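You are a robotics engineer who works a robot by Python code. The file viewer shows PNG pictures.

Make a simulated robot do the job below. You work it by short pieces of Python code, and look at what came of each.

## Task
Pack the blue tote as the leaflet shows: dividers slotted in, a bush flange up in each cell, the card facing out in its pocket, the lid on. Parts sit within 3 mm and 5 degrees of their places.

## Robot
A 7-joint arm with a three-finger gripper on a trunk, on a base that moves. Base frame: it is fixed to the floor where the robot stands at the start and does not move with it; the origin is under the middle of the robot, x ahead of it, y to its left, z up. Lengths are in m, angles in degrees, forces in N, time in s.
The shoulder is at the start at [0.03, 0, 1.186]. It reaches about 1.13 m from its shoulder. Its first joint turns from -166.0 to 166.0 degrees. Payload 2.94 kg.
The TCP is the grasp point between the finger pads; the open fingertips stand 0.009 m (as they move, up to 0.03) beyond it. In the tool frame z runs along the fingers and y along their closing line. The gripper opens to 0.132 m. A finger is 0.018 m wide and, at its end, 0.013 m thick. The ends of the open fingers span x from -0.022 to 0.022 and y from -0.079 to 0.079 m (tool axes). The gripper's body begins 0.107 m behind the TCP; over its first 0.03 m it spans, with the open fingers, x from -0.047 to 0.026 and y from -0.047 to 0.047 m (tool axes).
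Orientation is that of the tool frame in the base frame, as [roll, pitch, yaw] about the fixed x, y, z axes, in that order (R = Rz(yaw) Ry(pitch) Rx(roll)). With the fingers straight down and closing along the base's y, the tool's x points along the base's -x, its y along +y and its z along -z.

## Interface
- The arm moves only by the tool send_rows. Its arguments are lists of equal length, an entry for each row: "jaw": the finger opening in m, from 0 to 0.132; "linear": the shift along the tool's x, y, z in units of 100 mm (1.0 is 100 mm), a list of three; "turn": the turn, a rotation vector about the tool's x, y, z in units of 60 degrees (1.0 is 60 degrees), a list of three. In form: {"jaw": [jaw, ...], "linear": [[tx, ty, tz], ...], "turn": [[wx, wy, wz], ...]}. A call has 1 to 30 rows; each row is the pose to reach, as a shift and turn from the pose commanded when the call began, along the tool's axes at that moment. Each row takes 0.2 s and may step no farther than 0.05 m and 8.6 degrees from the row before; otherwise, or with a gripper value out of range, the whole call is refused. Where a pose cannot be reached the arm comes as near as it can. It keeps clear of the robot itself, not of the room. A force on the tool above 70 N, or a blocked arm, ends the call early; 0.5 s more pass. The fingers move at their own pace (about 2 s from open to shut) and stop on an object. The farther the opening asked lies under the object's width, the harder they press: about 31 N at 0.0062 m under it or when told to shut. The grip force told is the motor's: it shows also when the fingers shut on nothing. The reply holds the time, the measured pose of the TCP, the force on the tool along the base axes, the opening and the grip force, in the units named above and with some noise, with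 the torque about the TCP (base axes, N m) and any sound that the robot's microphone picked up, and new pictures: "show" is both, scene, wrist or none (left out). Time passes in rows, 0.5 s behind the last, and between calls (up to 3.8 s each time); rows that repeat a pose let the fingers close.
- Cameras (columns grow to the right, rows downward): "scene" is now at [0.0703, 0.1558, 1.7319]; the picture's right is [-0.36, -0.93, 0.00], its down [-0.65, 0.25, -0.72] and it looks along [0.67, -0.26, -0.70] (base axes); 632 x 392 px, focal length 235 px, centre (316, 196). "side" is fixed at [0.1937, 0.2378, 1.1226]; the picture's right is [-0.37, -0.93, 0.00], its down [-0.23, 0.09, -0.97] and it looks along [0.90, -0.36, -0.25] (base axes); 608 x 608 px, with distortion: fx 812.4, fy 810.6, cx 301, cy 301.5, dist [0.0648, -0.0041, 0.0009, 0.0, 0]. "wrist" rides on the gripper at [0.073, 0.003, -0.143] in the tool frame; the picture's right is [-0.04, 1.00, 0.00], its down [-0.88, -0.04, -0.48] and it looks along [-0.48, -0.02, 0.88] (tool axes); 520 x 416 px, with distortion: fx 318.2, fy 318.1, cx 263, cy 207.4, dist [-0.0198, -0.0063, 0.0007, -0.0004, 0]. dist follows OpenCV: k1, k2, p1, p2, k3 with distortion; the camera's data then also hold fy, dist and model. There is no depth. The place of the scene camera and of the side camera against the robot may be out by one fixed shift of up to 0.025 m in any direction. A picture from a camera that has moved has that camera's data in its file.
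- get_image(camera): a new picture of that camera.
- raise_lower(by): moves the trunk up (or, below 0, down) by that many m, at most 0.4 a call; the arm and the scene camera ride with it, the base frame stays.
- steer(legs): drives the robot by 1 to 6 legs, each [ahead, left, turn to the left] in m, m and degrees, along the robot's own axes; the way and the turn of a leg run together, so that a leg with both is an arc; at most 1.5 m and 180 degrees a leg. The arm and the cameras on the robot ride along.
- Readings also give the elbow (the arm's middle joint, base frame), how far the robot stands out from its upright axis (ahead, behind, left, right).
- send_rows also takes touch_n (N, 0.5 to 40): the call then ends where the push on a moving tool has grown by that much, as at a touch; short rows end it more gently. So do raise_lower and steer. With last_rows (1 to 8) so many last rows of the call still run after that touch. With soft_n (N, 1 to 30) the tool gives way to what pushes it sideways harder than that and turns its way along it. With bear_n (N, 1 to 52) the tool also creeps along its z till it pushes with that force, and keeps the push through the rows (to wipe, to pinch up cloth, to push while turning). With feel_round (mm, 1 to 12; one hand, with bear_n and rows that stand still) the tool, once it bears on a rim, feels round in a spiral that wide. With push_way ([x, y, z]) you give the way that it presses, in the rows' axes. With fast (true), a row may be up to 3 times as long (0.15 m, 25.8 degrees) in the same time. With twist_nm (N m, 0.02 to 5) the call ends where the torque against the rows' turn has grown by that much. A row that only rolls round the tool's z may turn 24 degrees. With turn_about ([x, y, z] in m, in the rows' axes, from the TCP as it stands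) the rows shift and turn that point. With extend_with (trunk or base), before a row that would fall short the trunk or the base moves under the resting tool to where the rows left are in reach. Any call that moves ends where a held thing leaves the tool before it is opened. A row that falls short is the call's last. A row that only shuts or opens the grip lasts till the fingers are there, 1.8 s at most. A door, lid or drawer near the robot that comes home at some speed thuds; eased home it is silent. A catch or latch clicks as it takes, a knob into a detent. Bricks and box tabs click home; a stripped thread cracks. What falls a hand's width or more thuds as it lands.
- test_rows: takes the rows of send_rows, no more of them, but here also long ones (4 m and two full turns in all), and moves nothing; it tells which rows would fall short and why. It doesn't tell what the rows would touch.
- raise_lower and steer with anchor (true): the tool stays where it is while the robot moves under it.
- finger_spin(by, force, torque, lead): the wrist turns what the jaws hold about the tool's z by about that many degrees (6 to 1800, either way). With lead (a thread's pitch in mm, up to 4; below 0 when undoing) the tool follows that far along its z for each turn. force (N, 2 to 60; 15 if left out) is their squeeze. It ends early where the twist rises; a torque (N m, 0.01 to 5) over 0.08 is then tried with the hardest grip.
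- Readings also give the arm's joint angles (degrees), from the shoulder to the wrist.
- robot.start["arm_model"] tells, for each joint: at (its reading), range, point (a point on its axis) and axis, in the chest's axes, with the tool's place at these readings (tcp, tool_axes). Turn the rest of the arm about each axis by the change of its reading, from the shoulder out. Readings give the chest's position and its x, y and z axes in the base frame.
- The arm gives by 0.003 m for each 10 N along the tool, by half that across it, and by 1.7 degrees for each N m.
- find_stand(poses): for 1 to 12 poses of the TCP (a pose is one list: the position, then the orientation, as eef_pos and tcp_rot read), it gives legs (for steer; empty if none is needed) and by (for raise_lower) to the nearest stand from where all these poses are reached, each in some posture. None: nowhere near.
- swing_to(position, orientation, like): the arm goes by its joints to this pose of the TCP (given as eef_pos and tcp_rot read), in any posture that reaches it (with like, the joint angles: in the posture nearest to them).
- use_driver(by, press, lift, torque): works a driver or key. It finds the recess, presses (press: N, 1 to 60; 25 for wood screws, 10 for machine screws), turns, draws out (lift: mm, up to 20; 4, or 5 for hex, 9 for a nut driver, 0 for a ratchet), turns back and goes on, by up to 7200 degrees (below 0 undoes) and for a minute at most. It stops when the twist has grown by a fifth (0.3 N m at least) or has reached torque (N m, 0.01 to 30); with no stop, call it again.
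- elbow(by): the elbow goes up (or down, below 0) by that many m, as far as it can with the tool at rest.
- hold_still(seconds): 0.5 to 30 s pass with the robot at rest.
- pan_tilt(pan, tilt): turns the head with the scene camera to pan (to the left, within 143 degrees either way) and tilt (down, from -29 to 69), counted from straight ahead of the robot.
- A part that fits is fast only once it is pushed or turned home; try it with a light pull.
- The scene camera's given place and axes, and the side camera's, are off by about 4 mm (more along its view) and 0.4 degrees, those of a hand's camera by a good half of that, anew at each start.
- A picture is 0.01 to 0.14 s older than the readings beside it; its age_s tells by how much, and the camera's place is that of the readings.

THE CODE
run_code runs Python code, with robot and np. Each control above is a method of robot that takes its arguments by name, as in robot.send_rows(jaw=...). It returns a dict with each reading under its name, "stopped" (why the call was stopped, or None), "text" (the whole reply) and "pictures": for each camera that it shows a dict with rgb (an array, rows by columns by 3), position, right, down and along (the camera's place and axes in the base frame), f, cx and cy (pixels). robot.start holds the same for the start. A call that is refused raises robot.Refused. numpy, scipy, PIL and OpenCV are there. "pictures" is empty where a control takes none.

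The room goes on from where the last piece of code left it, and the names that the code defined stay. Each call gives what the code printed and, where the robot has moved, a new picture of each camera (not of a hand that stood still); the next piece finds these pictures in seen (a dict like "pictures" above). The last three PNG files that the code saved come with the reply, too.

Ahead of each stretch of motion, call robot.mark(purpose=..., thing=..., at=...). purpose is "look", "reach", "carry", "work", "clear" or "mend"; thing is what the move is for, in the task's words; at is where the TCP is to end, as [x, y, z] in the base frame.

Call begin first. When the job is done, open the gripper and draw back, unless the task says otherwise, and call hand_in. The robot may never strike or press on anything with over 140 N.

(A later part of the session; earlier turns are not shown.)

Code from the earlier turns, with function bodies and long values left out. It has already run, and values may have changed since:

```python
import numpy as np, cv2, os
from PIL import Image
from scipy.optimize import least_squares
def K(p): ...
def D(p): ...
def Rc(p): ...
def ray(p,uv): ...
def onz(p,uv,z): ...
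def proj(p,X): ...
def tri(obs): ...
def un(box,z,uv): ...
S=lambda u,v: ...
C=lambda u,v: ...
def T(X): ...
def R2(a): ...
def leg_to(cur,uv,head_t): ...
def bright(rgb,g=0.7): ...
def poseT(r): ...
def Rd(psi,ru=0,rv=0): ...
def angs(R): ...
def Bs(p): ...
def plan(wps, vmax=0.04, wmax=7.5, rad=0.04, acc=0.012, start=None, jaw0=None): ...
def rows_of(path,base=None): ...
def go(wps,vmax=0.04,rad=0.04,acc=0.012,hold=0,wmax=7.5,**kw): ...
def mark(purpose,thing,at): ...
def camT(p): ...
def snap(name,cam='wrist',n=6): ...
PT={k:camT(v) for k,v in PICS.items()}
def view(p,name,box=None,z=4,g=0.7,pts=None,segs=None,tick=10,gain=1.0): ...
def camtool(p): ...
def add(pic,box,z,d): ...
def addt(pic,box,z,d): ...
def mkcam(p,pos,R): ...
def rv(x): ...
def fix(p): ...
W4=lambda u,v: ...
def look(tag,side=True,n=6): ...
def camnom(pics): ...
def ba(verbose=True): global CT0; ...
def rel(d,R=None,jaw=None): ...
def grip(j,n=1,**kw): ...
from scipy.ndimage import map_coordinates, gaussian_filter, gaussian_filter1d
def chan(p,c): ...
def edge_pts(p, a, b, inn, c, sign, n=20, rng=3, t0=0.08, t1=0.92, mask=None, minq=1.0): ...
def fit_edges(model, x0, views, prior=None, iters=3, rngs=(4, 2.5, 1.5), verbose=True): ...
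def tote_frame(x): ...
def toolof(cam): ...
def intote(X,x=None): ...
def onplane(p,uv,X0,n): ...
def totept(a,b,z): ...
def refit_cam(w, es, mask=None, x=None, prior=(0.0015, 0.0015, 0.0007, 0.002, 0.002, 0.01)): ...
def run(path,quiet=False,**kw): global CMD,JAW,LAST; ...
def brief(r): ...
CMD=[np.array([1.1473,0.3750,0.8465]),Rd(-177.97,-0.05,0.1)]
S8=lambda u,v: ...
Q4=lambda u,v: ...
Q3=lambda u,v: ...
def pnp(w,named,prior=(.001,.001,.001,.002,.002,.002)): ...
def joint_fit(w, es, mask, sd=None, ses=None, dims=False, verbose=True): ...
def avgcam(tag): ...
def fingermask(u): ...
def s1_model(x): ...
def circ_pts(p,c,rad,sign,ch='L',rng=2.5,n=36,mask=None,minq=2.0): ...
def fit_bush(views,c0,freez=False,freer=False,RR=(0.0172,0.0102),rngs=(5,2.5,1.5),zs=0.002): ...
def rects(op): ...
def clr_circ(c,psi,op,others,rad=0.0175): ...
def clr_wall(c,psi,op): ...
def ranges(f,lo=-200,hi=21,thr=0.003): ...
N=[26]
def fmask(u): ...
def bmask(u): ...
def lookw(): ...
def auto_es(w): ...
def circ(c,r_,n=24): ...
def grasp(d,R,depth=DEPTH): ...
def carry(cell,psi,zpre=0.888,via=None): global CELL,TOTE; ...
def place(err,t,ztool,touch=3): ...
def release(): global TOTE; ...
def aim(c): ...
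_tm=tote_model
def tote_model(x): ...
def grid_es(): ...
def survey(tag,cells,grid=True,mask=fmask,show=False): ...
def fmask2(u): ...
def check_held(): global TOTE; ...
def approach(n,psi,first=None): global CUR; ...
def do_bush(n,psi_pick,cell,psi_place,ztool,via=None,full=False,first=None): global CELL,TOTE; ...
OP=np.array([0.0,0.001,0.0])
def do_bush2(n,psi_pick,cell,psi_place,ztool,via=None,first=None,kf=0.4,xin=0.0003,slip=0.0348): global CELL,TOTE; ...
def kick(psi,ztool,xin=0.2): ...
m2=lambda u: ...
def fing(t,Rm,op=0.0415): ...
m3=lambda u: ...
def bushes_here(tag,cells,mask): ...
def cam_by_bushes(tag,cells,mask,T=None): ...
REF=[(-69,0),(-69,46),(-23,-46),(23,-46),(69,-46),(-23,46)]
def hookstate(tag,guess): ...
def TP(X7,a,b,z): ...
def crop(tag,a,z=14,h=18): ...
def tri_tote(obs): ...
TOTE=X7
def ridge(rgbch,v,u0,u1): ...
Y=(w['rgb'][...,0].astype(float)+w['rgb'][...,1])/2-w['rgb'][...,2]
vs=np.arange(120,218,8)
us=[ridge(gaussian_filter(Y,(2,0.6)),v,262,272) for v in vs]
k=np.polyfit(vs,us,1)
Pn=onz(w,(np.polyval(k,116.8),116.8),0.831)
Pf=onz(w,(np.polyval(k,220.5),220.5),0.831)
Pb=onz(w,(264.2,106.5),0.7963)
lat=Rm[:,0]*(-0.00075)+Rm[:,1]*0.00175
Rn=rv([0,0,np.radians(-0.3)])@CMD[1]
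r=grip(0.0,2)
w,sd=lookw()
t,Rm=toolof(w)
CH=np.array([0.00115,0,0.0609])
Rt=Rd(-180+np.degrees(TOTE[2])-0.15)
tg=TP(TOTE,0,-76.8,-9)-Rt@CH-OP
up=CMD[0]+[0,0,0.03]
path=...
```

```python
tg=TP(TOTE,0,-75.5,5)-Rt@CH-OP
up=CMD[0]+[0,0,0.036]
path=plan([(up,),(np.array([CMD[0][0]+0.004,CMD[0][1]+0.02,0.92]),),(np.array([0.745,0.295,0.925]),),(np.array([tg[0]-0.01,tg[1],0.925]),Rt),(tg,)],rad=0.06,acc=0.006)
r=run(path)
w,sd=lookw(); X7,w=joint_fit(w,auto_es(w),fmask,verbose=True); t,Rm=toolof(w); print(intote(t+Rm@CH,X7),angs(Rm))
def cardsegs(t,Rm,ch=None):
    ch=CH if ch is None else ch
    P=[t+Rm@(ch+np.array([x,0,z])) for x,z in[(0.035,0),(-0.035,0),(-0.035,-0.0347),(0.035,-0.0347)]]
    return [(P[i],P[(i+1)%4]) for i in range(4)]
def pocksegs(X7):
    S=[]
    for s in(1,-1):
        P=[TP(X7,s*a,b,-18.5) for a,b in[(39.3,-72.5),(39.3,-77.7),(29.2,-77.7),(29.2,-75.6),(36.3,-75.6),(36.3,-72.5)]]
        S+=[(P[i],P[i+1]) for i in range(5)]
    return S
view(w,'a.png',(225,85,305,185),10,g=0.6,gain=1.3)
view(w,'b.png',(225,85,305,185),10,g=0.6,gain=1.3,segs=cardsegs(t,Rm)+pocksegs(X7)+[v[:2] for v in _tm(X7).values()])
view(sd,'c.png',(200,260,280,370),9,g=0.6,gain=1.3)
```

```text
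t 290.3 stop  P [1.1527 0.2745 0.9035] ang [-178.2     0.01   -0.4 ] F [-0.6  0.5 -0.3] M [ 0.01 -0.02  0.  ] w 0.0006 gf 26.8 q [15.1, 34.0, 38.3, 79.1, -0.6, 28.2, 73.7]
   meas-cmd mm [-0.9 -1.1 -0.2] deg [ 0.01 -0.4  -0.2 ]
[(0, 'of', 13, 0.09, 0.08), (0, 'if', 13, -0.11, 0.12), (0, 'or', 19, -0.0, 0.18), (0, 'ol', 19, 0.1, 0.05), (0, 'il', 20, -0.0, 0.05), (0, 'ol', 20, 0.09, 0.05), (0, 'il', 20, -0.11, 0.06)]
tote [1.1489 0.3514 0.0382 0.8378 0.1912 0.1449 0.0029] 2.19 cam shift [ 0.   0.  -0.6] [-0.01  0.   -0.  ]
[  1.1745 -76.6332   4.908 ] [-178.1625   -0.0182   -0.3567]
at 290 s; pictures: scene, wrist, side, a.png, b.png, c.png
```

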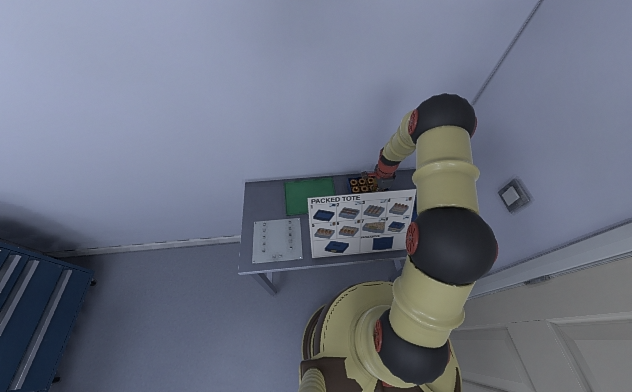

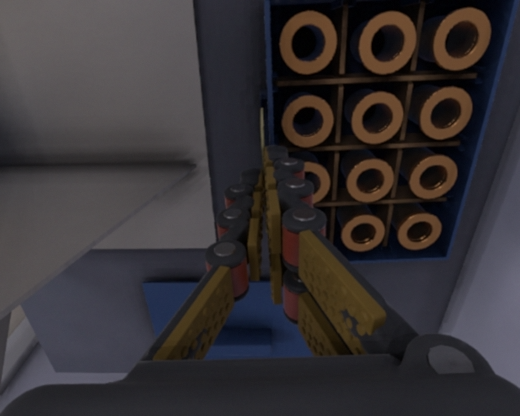

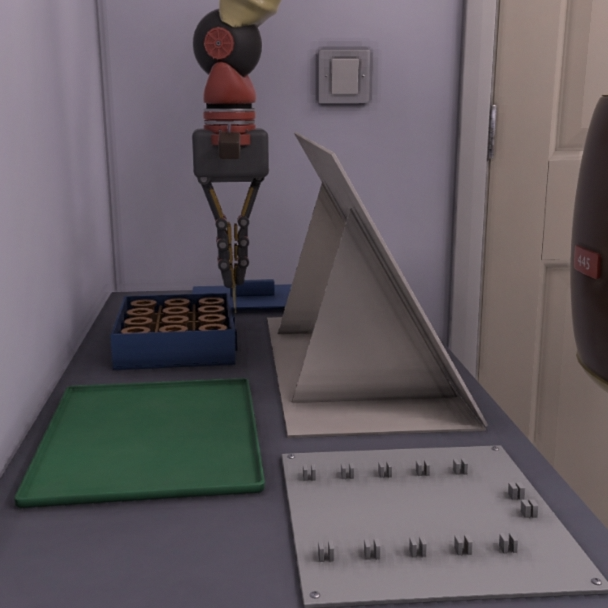

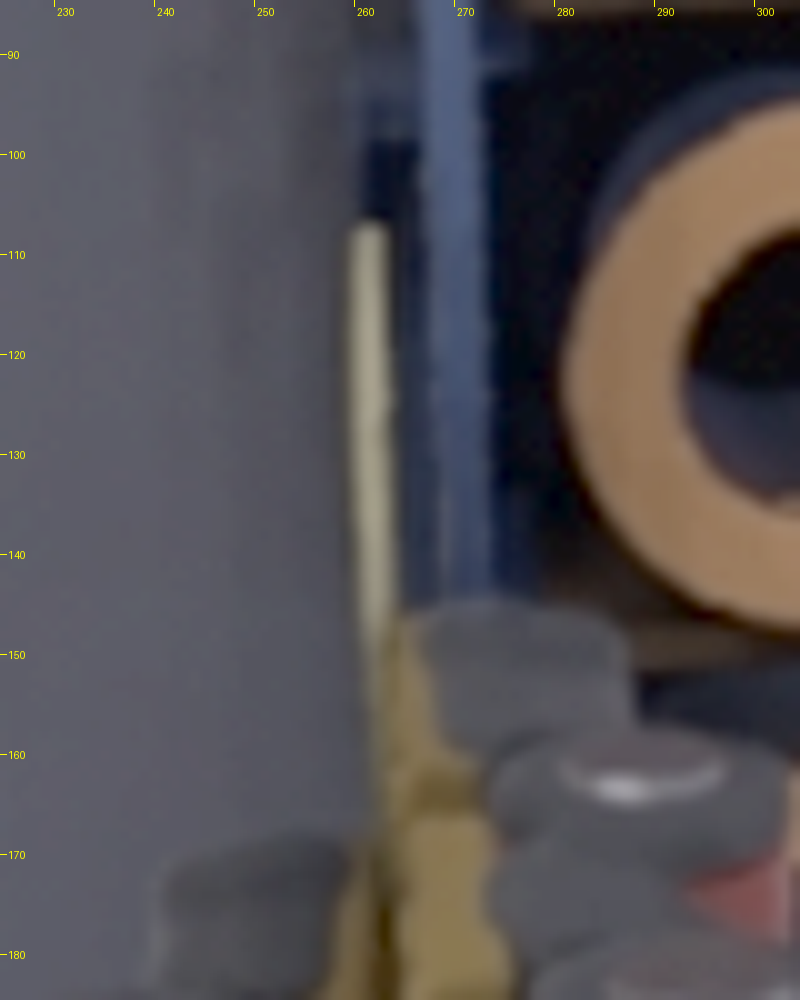

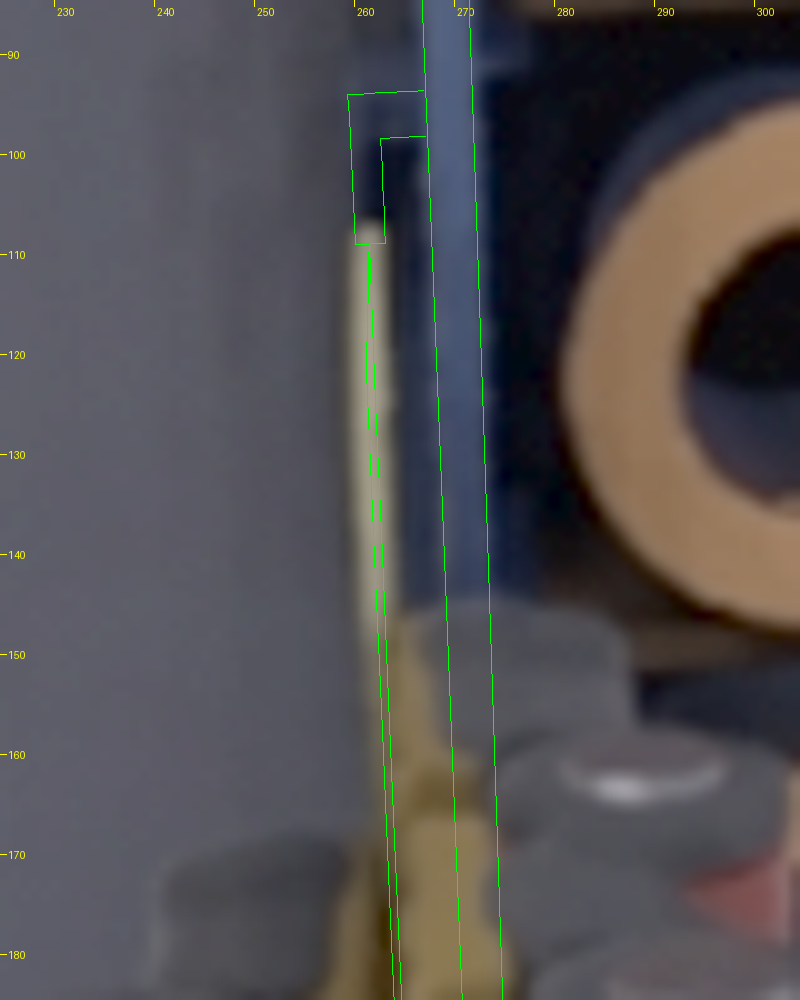

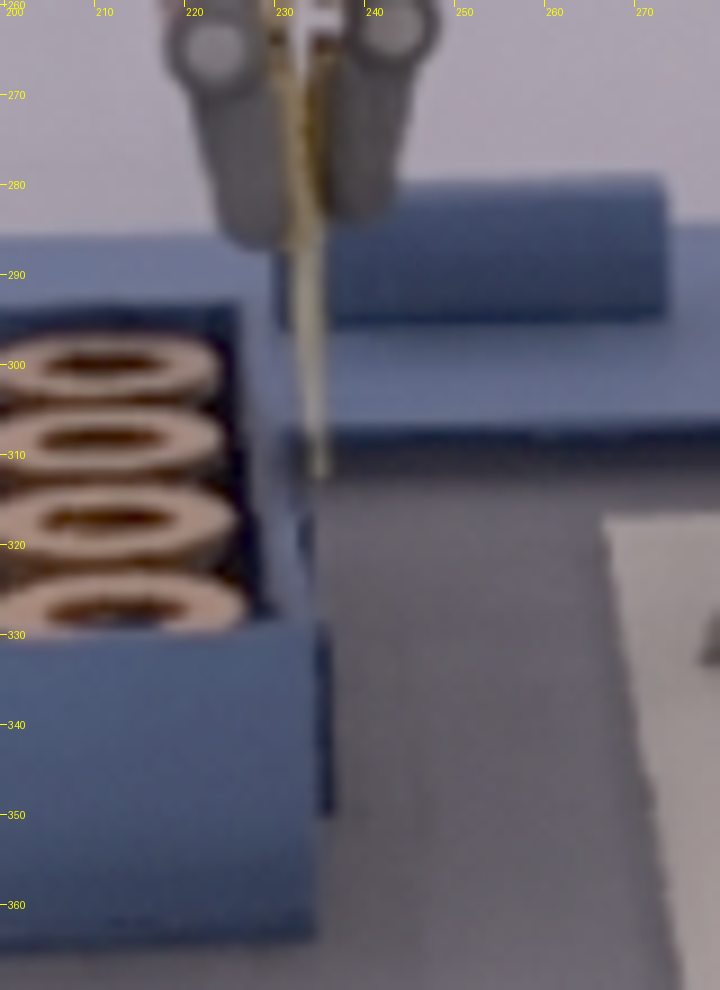

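```python
tg3=[str(N[0]-3),str(N[0]-2),str(N[0]-1)]
for tag,u0 in zip(tg3,(264.5,261.0,261.6)):
    p=avgcam(tag); rgb=p['rgb'].astype(float)
    vs=np.arange(100,126,1.0)
    print(tag,'L',np.round([map_coordinates(rgb.mean(2),[[v],[u0]],order=1)[0] for v in vs]).astype(int))
    print(tag,'Y',np.round([map_coordinates(rgb[...,0]-rgb[...,2],[[v],[u0]],order=1)[0] for v in vs]).astype(int))
p=avgcam(tg3[0]); rgb=p['rgb'].astype(float); vs=np.arange(212,228,1.0)
print('far L',np.round([map_coordinates(rgb.mean(2),[[v],[268.3]],order=1)[0] for v in vs]).astype(int))
print('far Y',np.round([map_coordinates(rgb[...,0]-rgb[...,2],[[v],[268.3]],order=1)[0] for v in vs]).astype(int))
print('across',np.round(w['rgb'][112:122,256:276].astype(float).mean(2).mean(0)).astype(int))
print('side bottom model',proj(sd,t+Rm@(CH+[0.036,0,0])),'top',proj(sd,t+Rm@(CH+[0.036,0,-0.0347])), 'tote corner',proj(sd,TP(X7,-95.6,-72.45,0)))
print(np.round(sd['rgb'][305:318,234:237].astype(float).mean(2).mean(1)))
```

```text
81 L [130 129 128 125 123 119 106  95  90  89  91  94  95  98  99  98 103 117 129 132 130 130 131 131 130 127]
81 Y [-10 -10  -9  -9  -8  -7  -3   0   4   6   7   8   8   9  10  12  14  18  21  23  23  24  23  24  24  24]
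82 L [130 130 128 128 128 127 124 121 111  94  86  87  90  93  97 101 105 109 112 114 120 129 137 137 137 136]
82 Y [-11 -11 -11 -10 -10 -10  -9  -7  -4   1   5   8  10  12  12  14  16  17  19  21  23  26  27  29  29  29]
83 L [ 8  7  7  7  7  7  7 31 61 68 69 71 73 74 77 79 80 82 83 83 84 85 84 85 84 84]
83 Y [-9 -9 -8 -9 -9 -8 -4  3 10 15 16 17 17 18 18 19 20 20 21 21 22 21 21 22 21 21]
far L [113 116 118 119 120 120 118 117 116 111 111 112 113 112 112 113]
far Y [ 8 10 11 12 13 14 13 12  7  1 -5 -7 -8 -9 -9 -8]
across [28 27 22 28 55 81 79 43 14 13 12 18 32 36 35 35 33 19  5  2]
side bottom model [[235.114  312.0301]] top [[234.4414 285.4325]] tote corner [[234.4297 329.1243]]
[65. 62. 49. 34. 26. 27. 31. 30. 23. 27. 31. 35. 34.]
at 290 s; pictures: none, as the robot has not moved
```

```python
TOTE=X7; CH=np.array([0.0018,0,0.0609]); c,e1,e2=tote_frame(TOTE)
q=intote(t+Rm@CH); print(q)
def dto(q,a,b,z): return (e1*(a-q[0])+e2*(b-q[1])+np.array([0,0,z-q[2]]))*1e-3
Rn=rv([0,0,np.radians(0.3)])@rv([0,np.radians(0.25),0])@CMD[1]
fixp=-(Rn@CH-CMD[1]@CH)
r=go([rel(dto(q,0,-75.6,-3)+fixp,Rn),rel(dto(q,0,-74.2,-14)+fixp)],vmax=0.005,acc=0.003,rad=0.003,touch_n=2.5)
def cardstate():
    global TOTE
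    w,sd=lookw(); X7,w=joint_fit(w,auto_es(w),fmask,verbose=False); t,Rm=toolof(w); TOTE=X7; q=intote(t+Rm@CH,X7); print('card bottom',q.round(1),angs(Rm))
    a=view(w,None,(240,90,290,160),12,g=0.6,gain=1.5); b=view(w,None,(240,90,290,160),12,g=0.6,gain=1.5,segs=cardsegs(t,Rm)+pocksegs(X7)+[v[:2] for v in _tm(X7).values()])
    im=Image.new('RGB',(a.width*2,a.height)); im.paste(a,(0,0)); im.paste(b,(a.width,0)); im.save('a.png')
    view(sd,'b.png',(200,270,280,370),9,g=0.6,gain=1.3)
    return w,sd,t,Rm,q
w,sd,t,Rm,q=cardstate()
```

```text
[  0.5245 -76.6292   4.904 ]
t 291.6 stop  P [1.152  0.2778 0.8846] ang [-177.7    -0.11    0.2 ] F [ 0.5 -0.4  0. ] M [ 0.02 -0.   -0.03] w 0.0006 gf 26.7 q [15.2, 36.5, 38.4, 77.4, 0.4, 27.7, 72.2]
   meas-cmd mm [-1.3 -0.3 -0.2] deg [-0.11 -0.05 -0.  ]
tote [1.1489 0.3513 0.0377 0.8378 0.1912 0.1449 0.0029] 2.16 cam shift [-0.   0.  -0.9] [-0.02  0.01  0.  ]
card bottom [ -0.9 -74.2 -14.2] [-177.7007   -0.1992    0.1873]
at 292 s; pictures: scene, wrist, side, a.png, b.png
```

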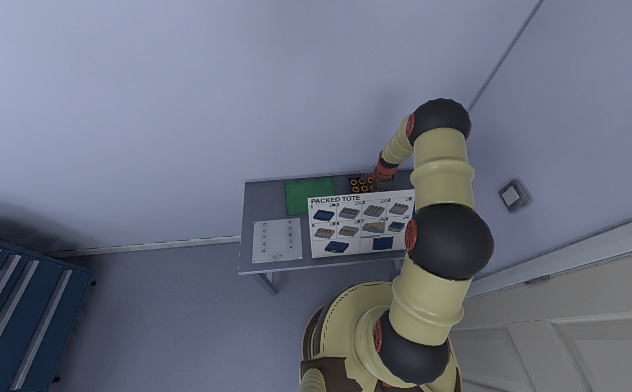

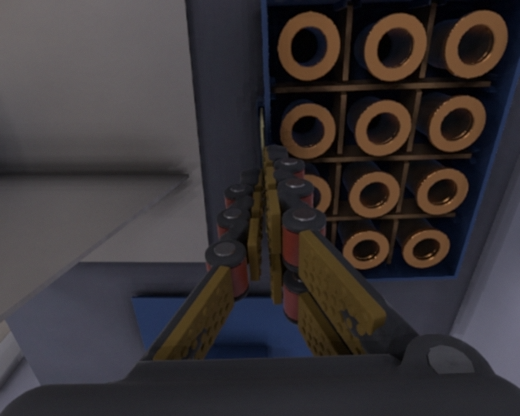

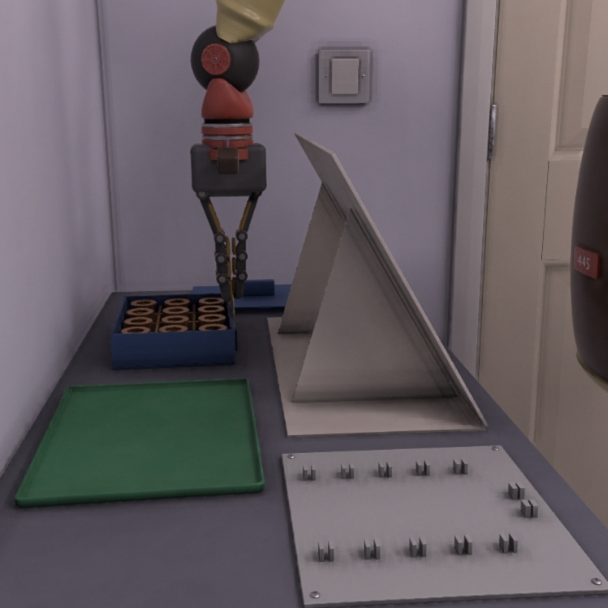

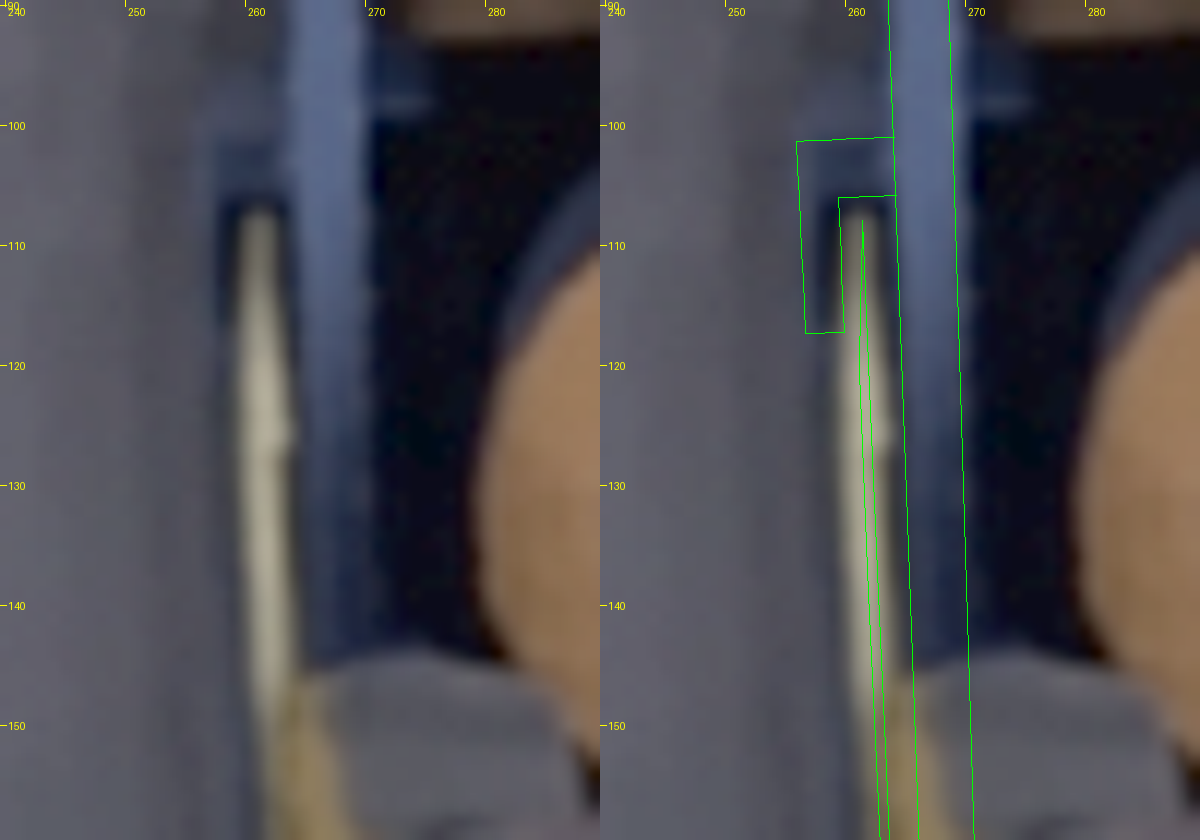

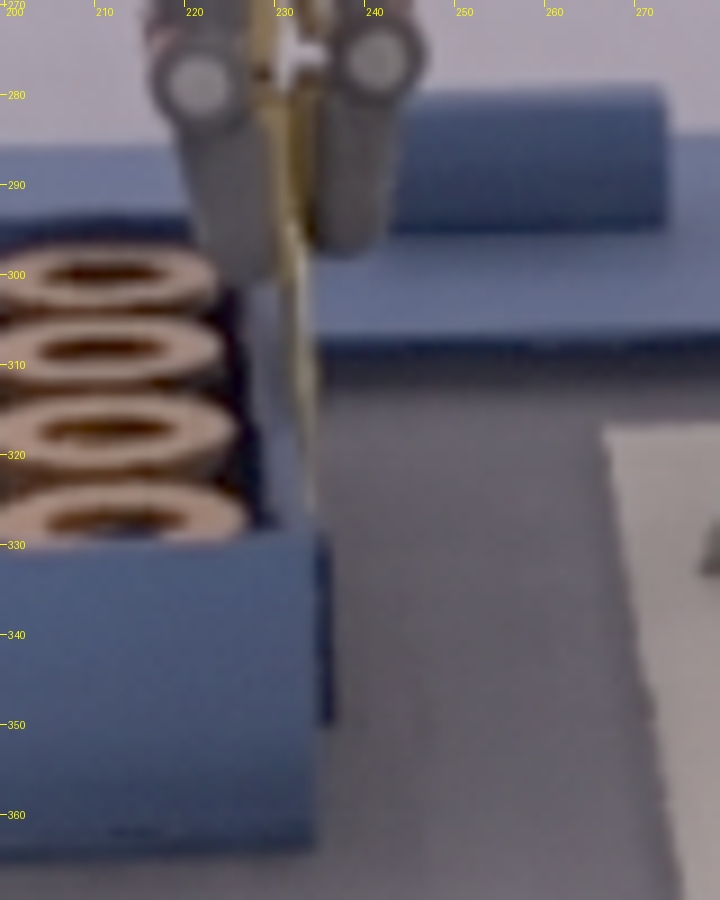

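```python
r=go([rel(dto(q,0.0,-73.85,-16)),rel(dto(q,0.0,-73.85,-26.7))],vmax=0.003,acc=0.002,rad=0.001,touch_n=3)
w,sd,t,Rm,q=cardstate()
```

```text
t 293.1 stop  P [1.1541 0.2781 0.8726] ang [-177.7    -0.11    0.2 ] F [ 0.3  0.3 -0.3] M [-0.02  0.    0.01] w 0.0006 gf 26.3 q [15.3, 37.9, 38.5, 76.5, 0.4, 27.0, 72.1]
   meas-cmd mm [-0.  -0.3  0.3] deg [-0.11 -0.05 -0.  ]
tote [1.1489 0.3512 0.0363 0.8378 0.1912 0.1449 0.0029] 2.08 cam shift [ 0.   0.  -0.1] [-0.    0.01  0.  ]
card bottom [  0.3 -73.2 -26.5] [-177.7005   -0.1969    0.2009]
at 293 s; pictures: scene, wrist, side, a.png, b.png
```

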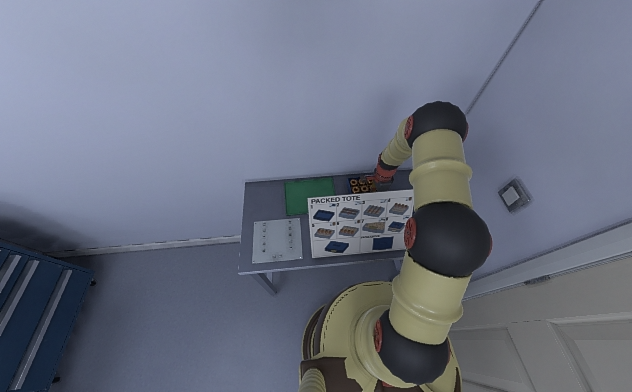

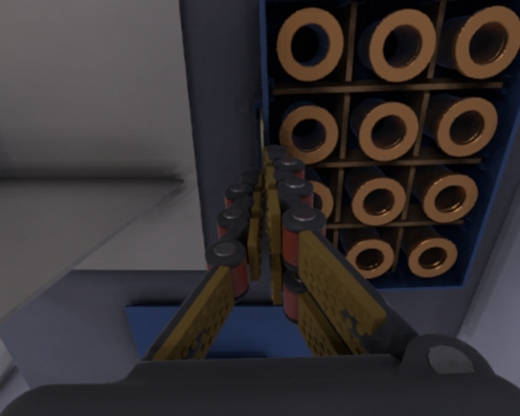

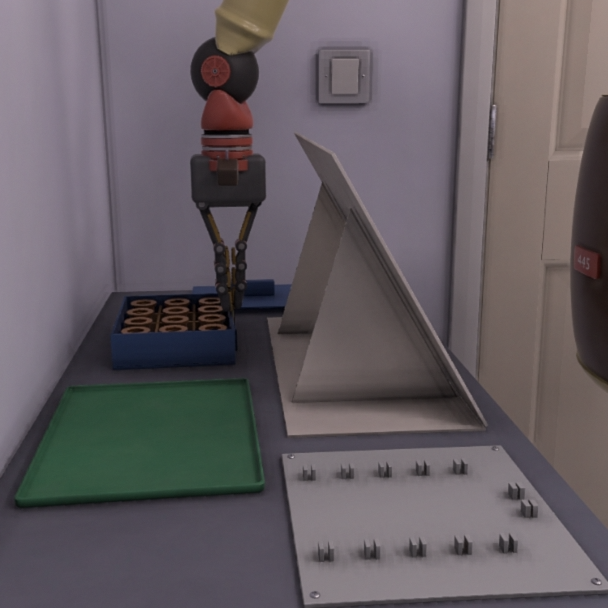

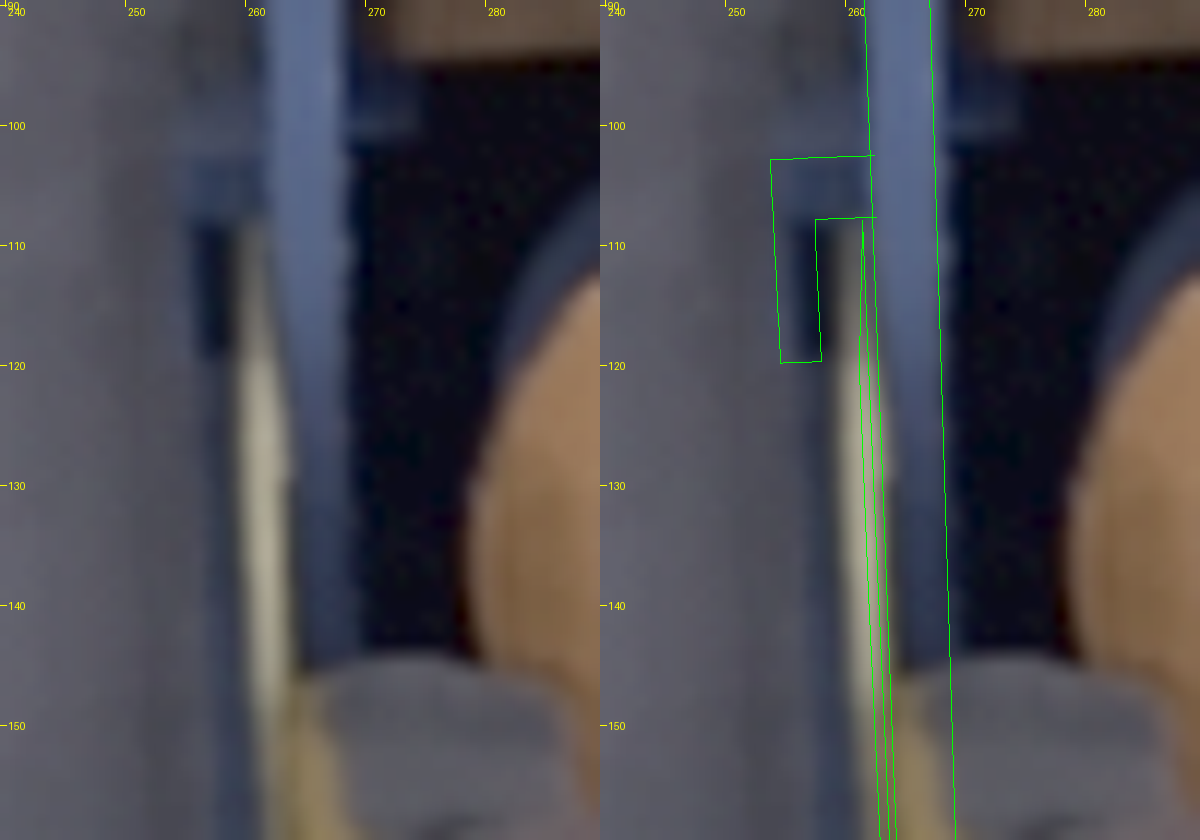

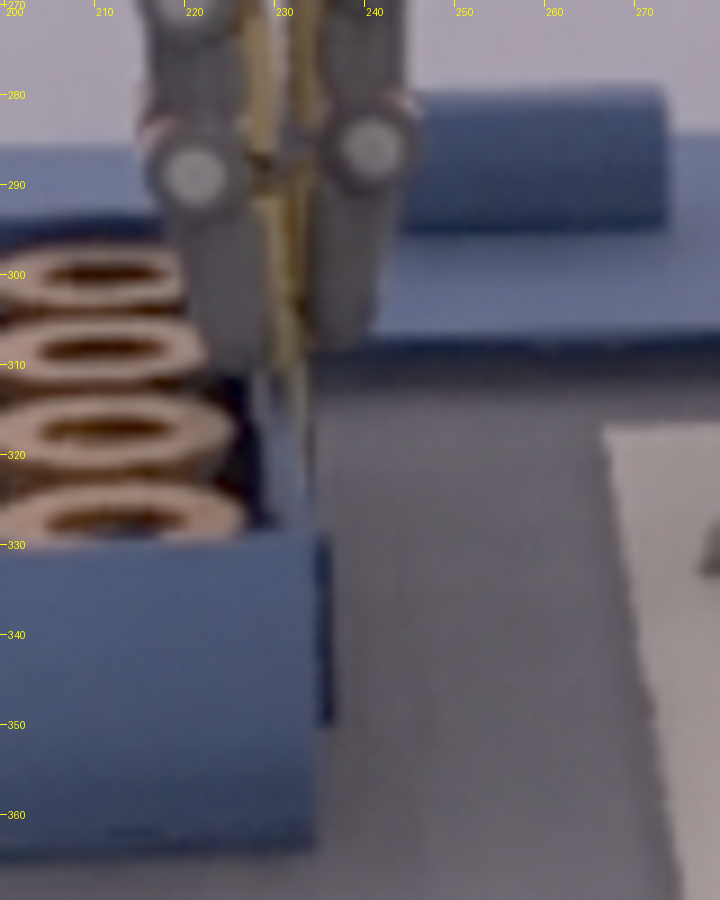

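```python
mark('clear','card',CMD[0]+[0,0,0.04])
r=grip(0.006,1)
w,sd,t,Rm,q=cardstate()
```

```text
t 294.3 stop  P [1.1541 0.2779 0.8723] ang [-177.7     0.19    0.21] F [ 0.3  0.6 -0.7] M [-0.    0.04  0.01] w 0.005 gf 0.1 q [15.3, 37.7, 38.7, 76.7, 0.7, 26.4, 71.9]
    ['mean force: [-0.04, -0.18, -0.31]']
   meas-cmd mm [-0.1 -0.5 -0. ] deg [ 0.19 -0.04 -0.  ]
tote [1.1489 0.3513 0.0362 0.8378 0.1912 0.1449 0.0029] 2.07 cam shift [-0.  -0.  -1.1] [-0.01  0.    0.  ]
card bottom [  0.5 -73.1 -26.7] [-177.7111    0.148     0.2506]
at 294 s; pictures: scene, wrist, side, a.png, b.png
```

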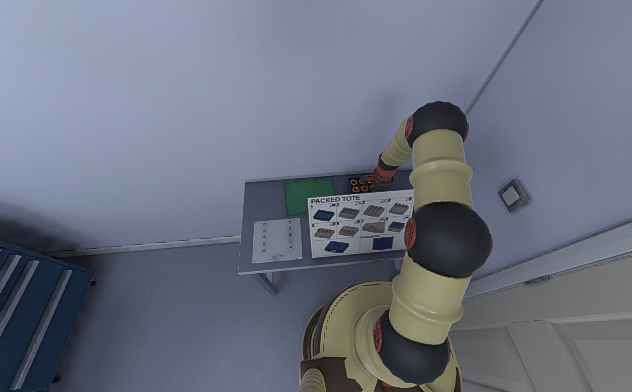

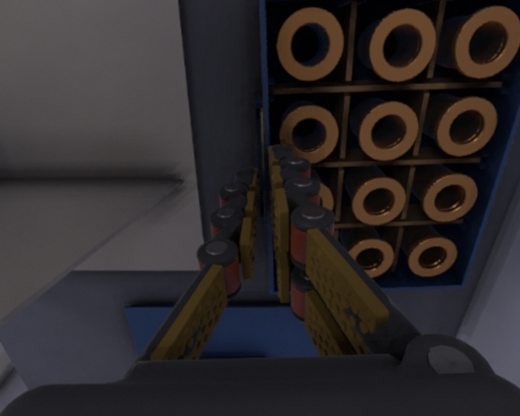

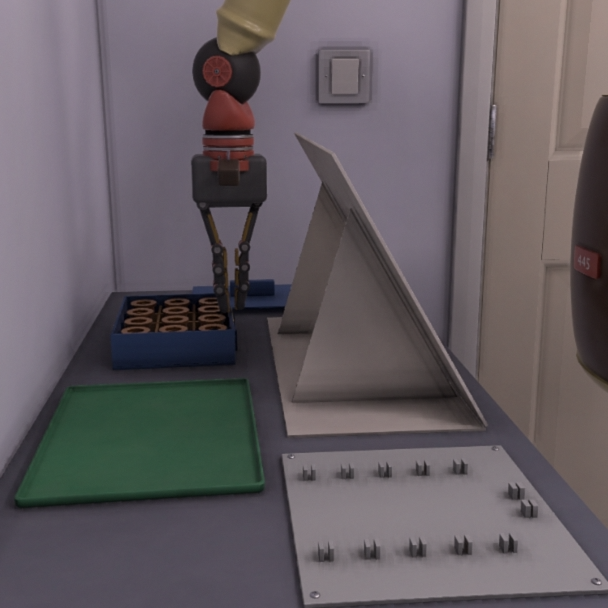

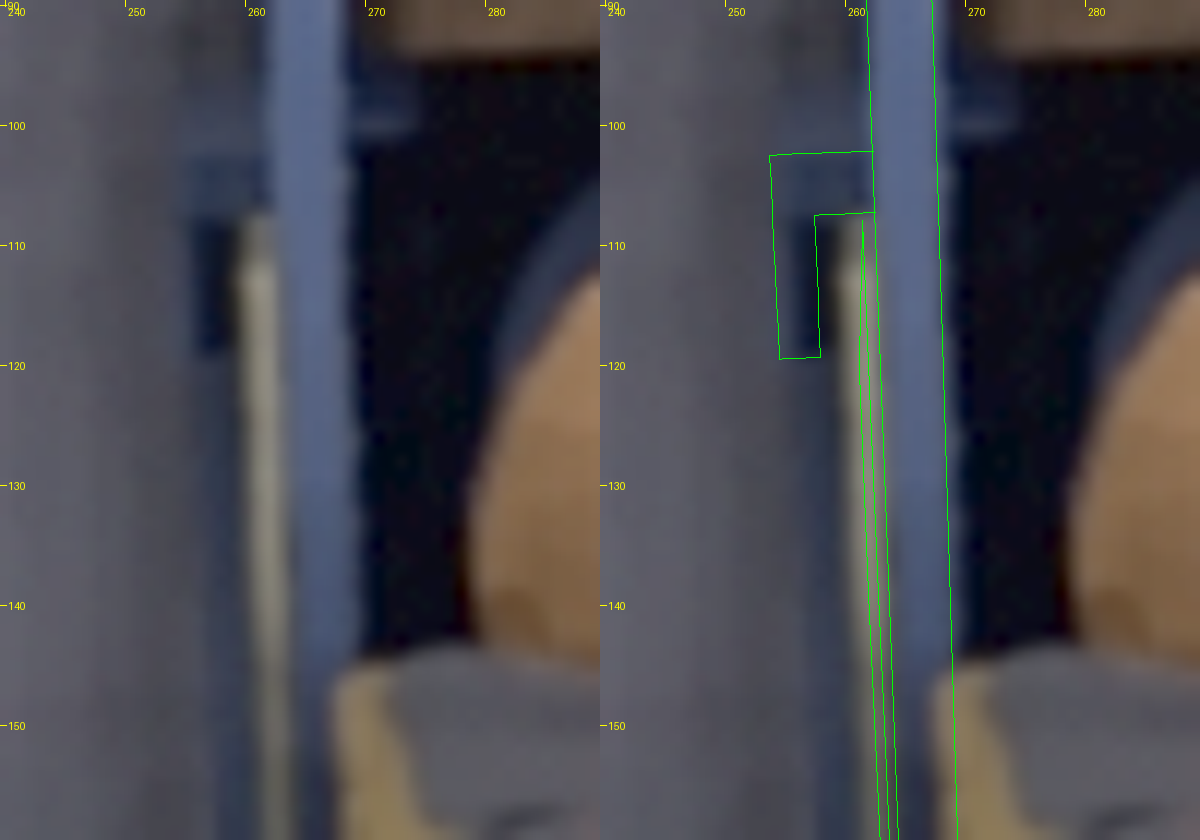

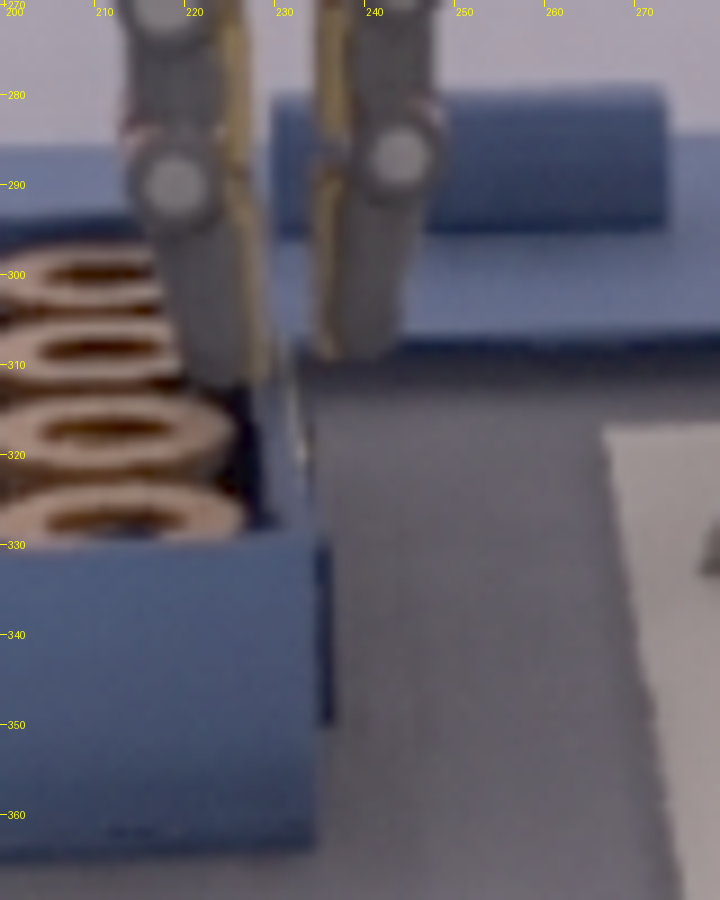

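```python
for k in PT:
    if k.startswith('w') and k[1:].isdigit():
        try:
            w=avgcam(k[1:]); u=proj(w,np.array([1.365,0.255,0.82]))[0]
            if -10<u[0]<530 and 0<u[1]<360: print(k,w['position'].round(3),u.round(0),end=' | ')
        except Exception as e: pass
view(avgcam('69'),'a.png',(0,0,260,300),4,g=0.6,tick=20)
view(avgcam('78'),'b.png',(90,240,300,350),6,g=0.6,tick=10)
view(fix(PT['s72']),'c.png',(180,265,310,325),10,g=0.7,tick=10)
```

```text
w3 [0.988 0.09  1.337] [ 49. 159.] | w7 [1.069 0.374 1.07 ] [170. 336.] | w12 [1.073 0.329 1.037] [193. 355.] | w26 [0.939 0.351 1.021] [136. 161.] | w43 [1.146 0.335 1.032] [118. 287.] | w44 [1.144 0.337 1.015] [107. 303.] | w45 [1.144 0.336 1.015] [105. 302.] | w46 [1.15  0.32  1.013] [ 91. 317.] | w57 [1.15  0.367 1.016] [227. 265.] | w58 [1.15  0.367 1.016] [212. 289.] | w69 [1.201 0.237 1.033] [ 39. 135.] | w70 [1.2   0.237 1.019] [ 25. 141.] | w71 [1.2   0.238 1.019] [ 23. 140.] | w77 [0.981 0.254 0.993] [189. 317.] | w78 [0.983 0.246 0.988] [194. 320.] | w79 [0.986 0.245 0.987] [195. 320.] | w83 [1.077 0.275 1.048] [247. 343.] |
at 294 s; pictures: a.png, b.png, c.png
```

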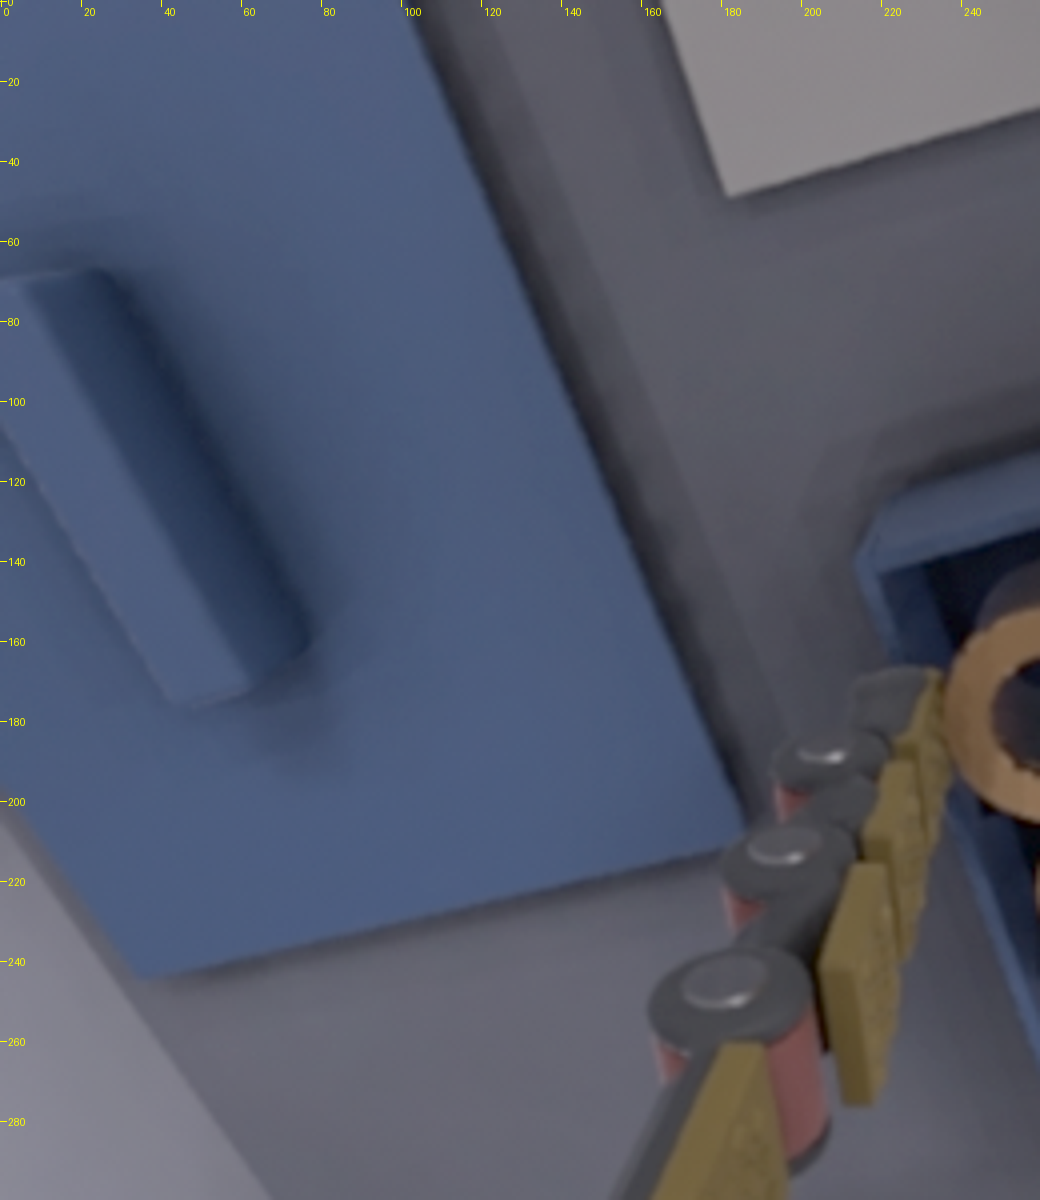

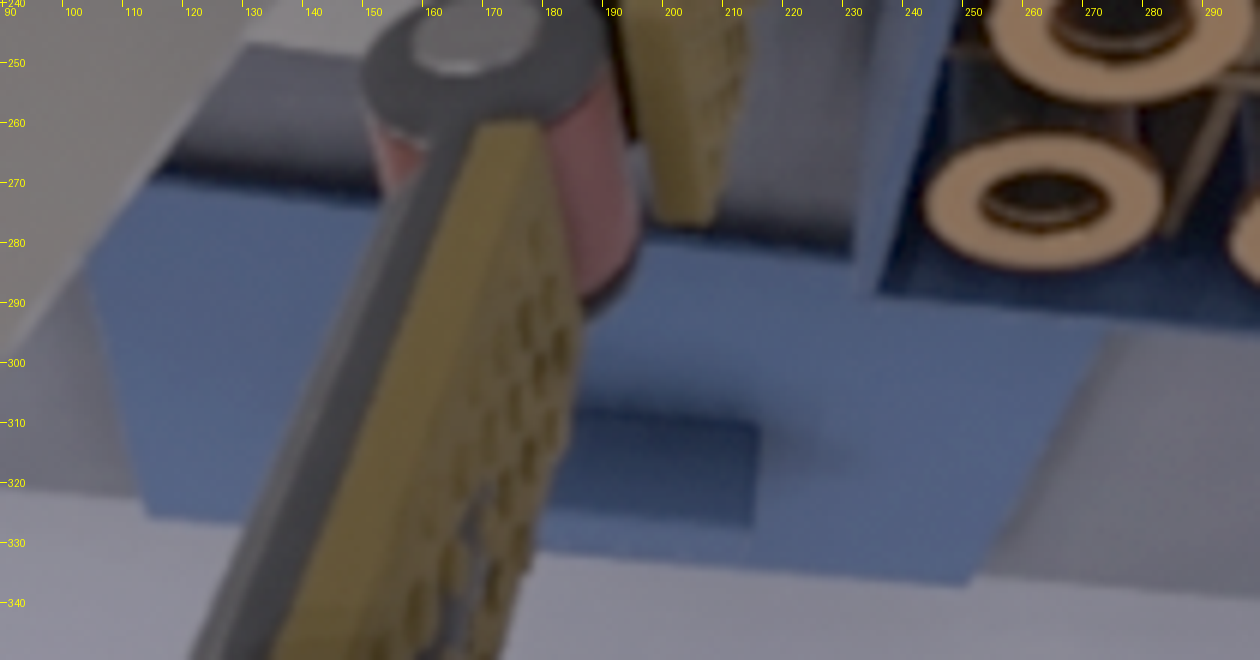

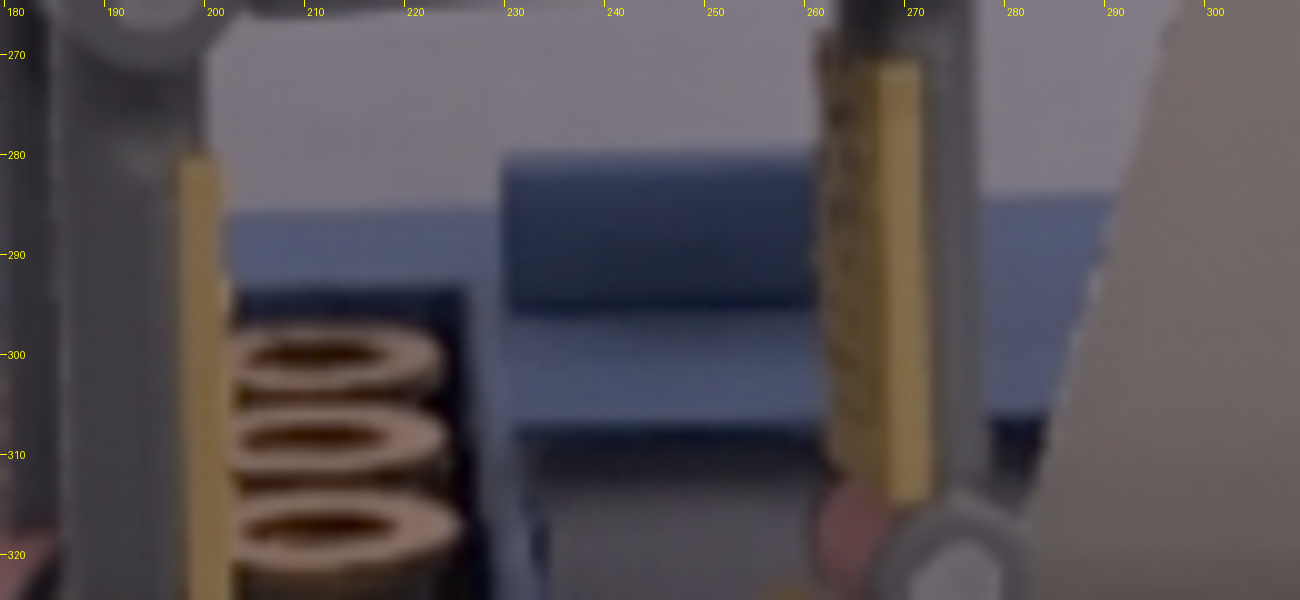

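```python
def lid_model(x):
    uc,vc,yaw,zt,L,W_,hl,hw,hh=x[:9]
    a=np.array([np.cos(yaw),np.sin(yaw),0]); b=np.array([-np.sin(yaw),np.cos(yaw),0]); z=np.array([0,0,1.]); c=np.array([uc,vc,zt]) # a: short axis, b: long axis
    M={}
    M['n']=(c-a*W_/2-b*L/2,c-a*W_/2+b*L/2,a); M['f']=(c+a*W_/2-b*L/2,c+a*W_/2+b*L/2,-a)
    M['r']=(c-a*W_/2-b*L/2,c+a*W_/2-b*L/2,b); M['l']=(c-a*W_/2+b*L/2,c+a*W_/2+b*L/2,-b)
    M['hb']=(c-a*hw/2-b*hl/2,c-a*hw/2+b*hl/2,z); M['ht']=(M['hb'][0]+z*hh,M['hb'][1]+z*hh,-z)
    M['hf']=(c+a*hw/2-b*hl/2+z*hh,c+a*hw/2+b*hl/2+z*hh,-a)
    M['hr']=(M['hb'][0],M['ht'][0],b); M['hl']=(M['hb'][1],M['ht'][1],-b)
    return M
LV={}
for tag in ['69','70','71','57','58','44','45','46','83','84','76']:
    w=avgcam(tag)
    try:
        X7,w2=joint_fit(w,auto_es(w),fmask,verbose=False); 
        # put every view into the frame of the latest tote pose
        dR=rv([0,0,0]); LV[tag]=mkcam(w2,w2['position']+np.r_[TOTE[:2]-X7[:2],0],Rc(w2))
    except Exception as e: print(tag,e)
w78=cam_by_bushes('78',REF,m3,T=TOTE); LV['78']=w78
P1=tri([LV['69'],w78],[(33.5,244.5),(251,337.3)]) if False else None
def tri2(obs):
    s=least_squares(lambda X:np.concatenate([proj(p,X)[0]-np.array(uv) for p,uv in obs]),[1.36,0.25,0.81]); return s.x.round(4),np.abs(s.fun).max().round(1)
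print(tri2([(LV['69'],(33.5,244.5)),(w78,(251,337.3))]))
print(tri2([(LV['69'],(77.5,161)),(w78,(216.5,310)),(fix(PT['s72']),(230.5,295.7))]))
print(tri2([(LV['69'],(62,171.5)),(w78,(215.3,327.5)),(fix(PT['s72']),(230,281.7))]))
```

```text
tote [1.1475 0.3523 0.0365 0.8378 0.1912 0.1449 0.0029] 2.09 cam shift [ 0. -0. -0.] [-0. -0. -0.]
tote [1.1489 0.3521 0.0372 0.8378 0.1912 0.1449 0.0029] 2.13 cam shift [ 0.  -0.  -0.7] [-0.03 -0.01 -0.  ]
tote [1.1488 0.3527 0.0376 0.8378 0.1912 0.1449 0.0029] 2.15 cam shift [ 0.  -0.   0.2] [ 0.01  0.01 -0.  ]
tote [1.1471 0.3512 0.0378 0.8378 0.1912 0.1449 0.0029] 2.17 cam shift [ 0.1  0.  -0.5] [ 0.   -0.01 -0.  ]
tote [1.1473 0.3514 0.0374 0.8378 0.1912 0.1449 0.0029] 2.14 cam shift [ 0.1 -0.   0.2] [-0. -0. -0.]
tote [1.148  0.3521 0.0367 0.8378 0.1912 0.1449 0.0029] 2.1 cam shift [ 0.  -0.   0.2] [-0. -0. -0.]
tote [1.1483 0.3517 0.0381 0.8378 0.1912 0.1449 0.0029] 2.18 cam shift [ 0. -0.  0.] [-0. -0. -0.]
tote [1.149  0.352  0.0372 0.8378 0.1912 0.1449 0.0029] 2.13 cam shift [-0.  -0.  -0.7] [-0.01  0.   -0.  ]
tote [1.1489 0.3513 0.038  0.8378 0.1912 0.1449 0.0029] 2.18 cam shift [ 0.  -0.  -0.6] [-0.02  0.01 -0.  ]
tote [1.1489 0.3513 0.0376 0.8378 0.1912 0.1449 0.0029] 2.15 cam shift [-0.  -0.  -0.9] [-0.02  0.01 -0.  ]
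tote [1.1491 0.3513 0.0369 0.8378 0.1912 0.1449 0.0029] 2.11 cam shift [-0.  -0.  -0.7] [-0.02  0.02 -0.  ]
cam shift [-1.6 -0.2 -2.8] [ 0.1  -0.05 -0.07] n 393 med 0.2
(array([1.442 , 0.342 , 0.8015]), np.float64(0.2))
(array([1.3613, 0.2804, 0.8033]), np.float64(0.9))
(array([1.3603, 0.2804, 0.826 ]), np.float64(0.8))
at 294 s; pictures: none, as the robot has not moved
```

```python
x0=np.array([1.3695,0.247,0.0,0.8025,0.1912,0.1449,0.066,0.016,0.023])
def showlid(x,tags,name='a.png'):
    ims=[]
    for tag,box,z in tags: ims.append(view(LV[tag],None,box,z,g=0.6,tick=20,segs=[v[:2] for v in lid_model(x).values()]))
    W=sum(i.width for i in ims); H=max(i.height for i in ims); big=Image.new('RGB',(W,H)); o=0
    for i in ims: big.paste(i,(o,0)); o+=i.width
    big.save(name)
showlid(x0,[('69',(0,0,220,300),3),('44',(0,190,240,380),3)])
showlid(x0,[('58',(60,100,380,380),2.2),('78',(90,240,300,350),3.5)],'b.png')
```

```text
at 294 s; pictures: a.png, b.png
```

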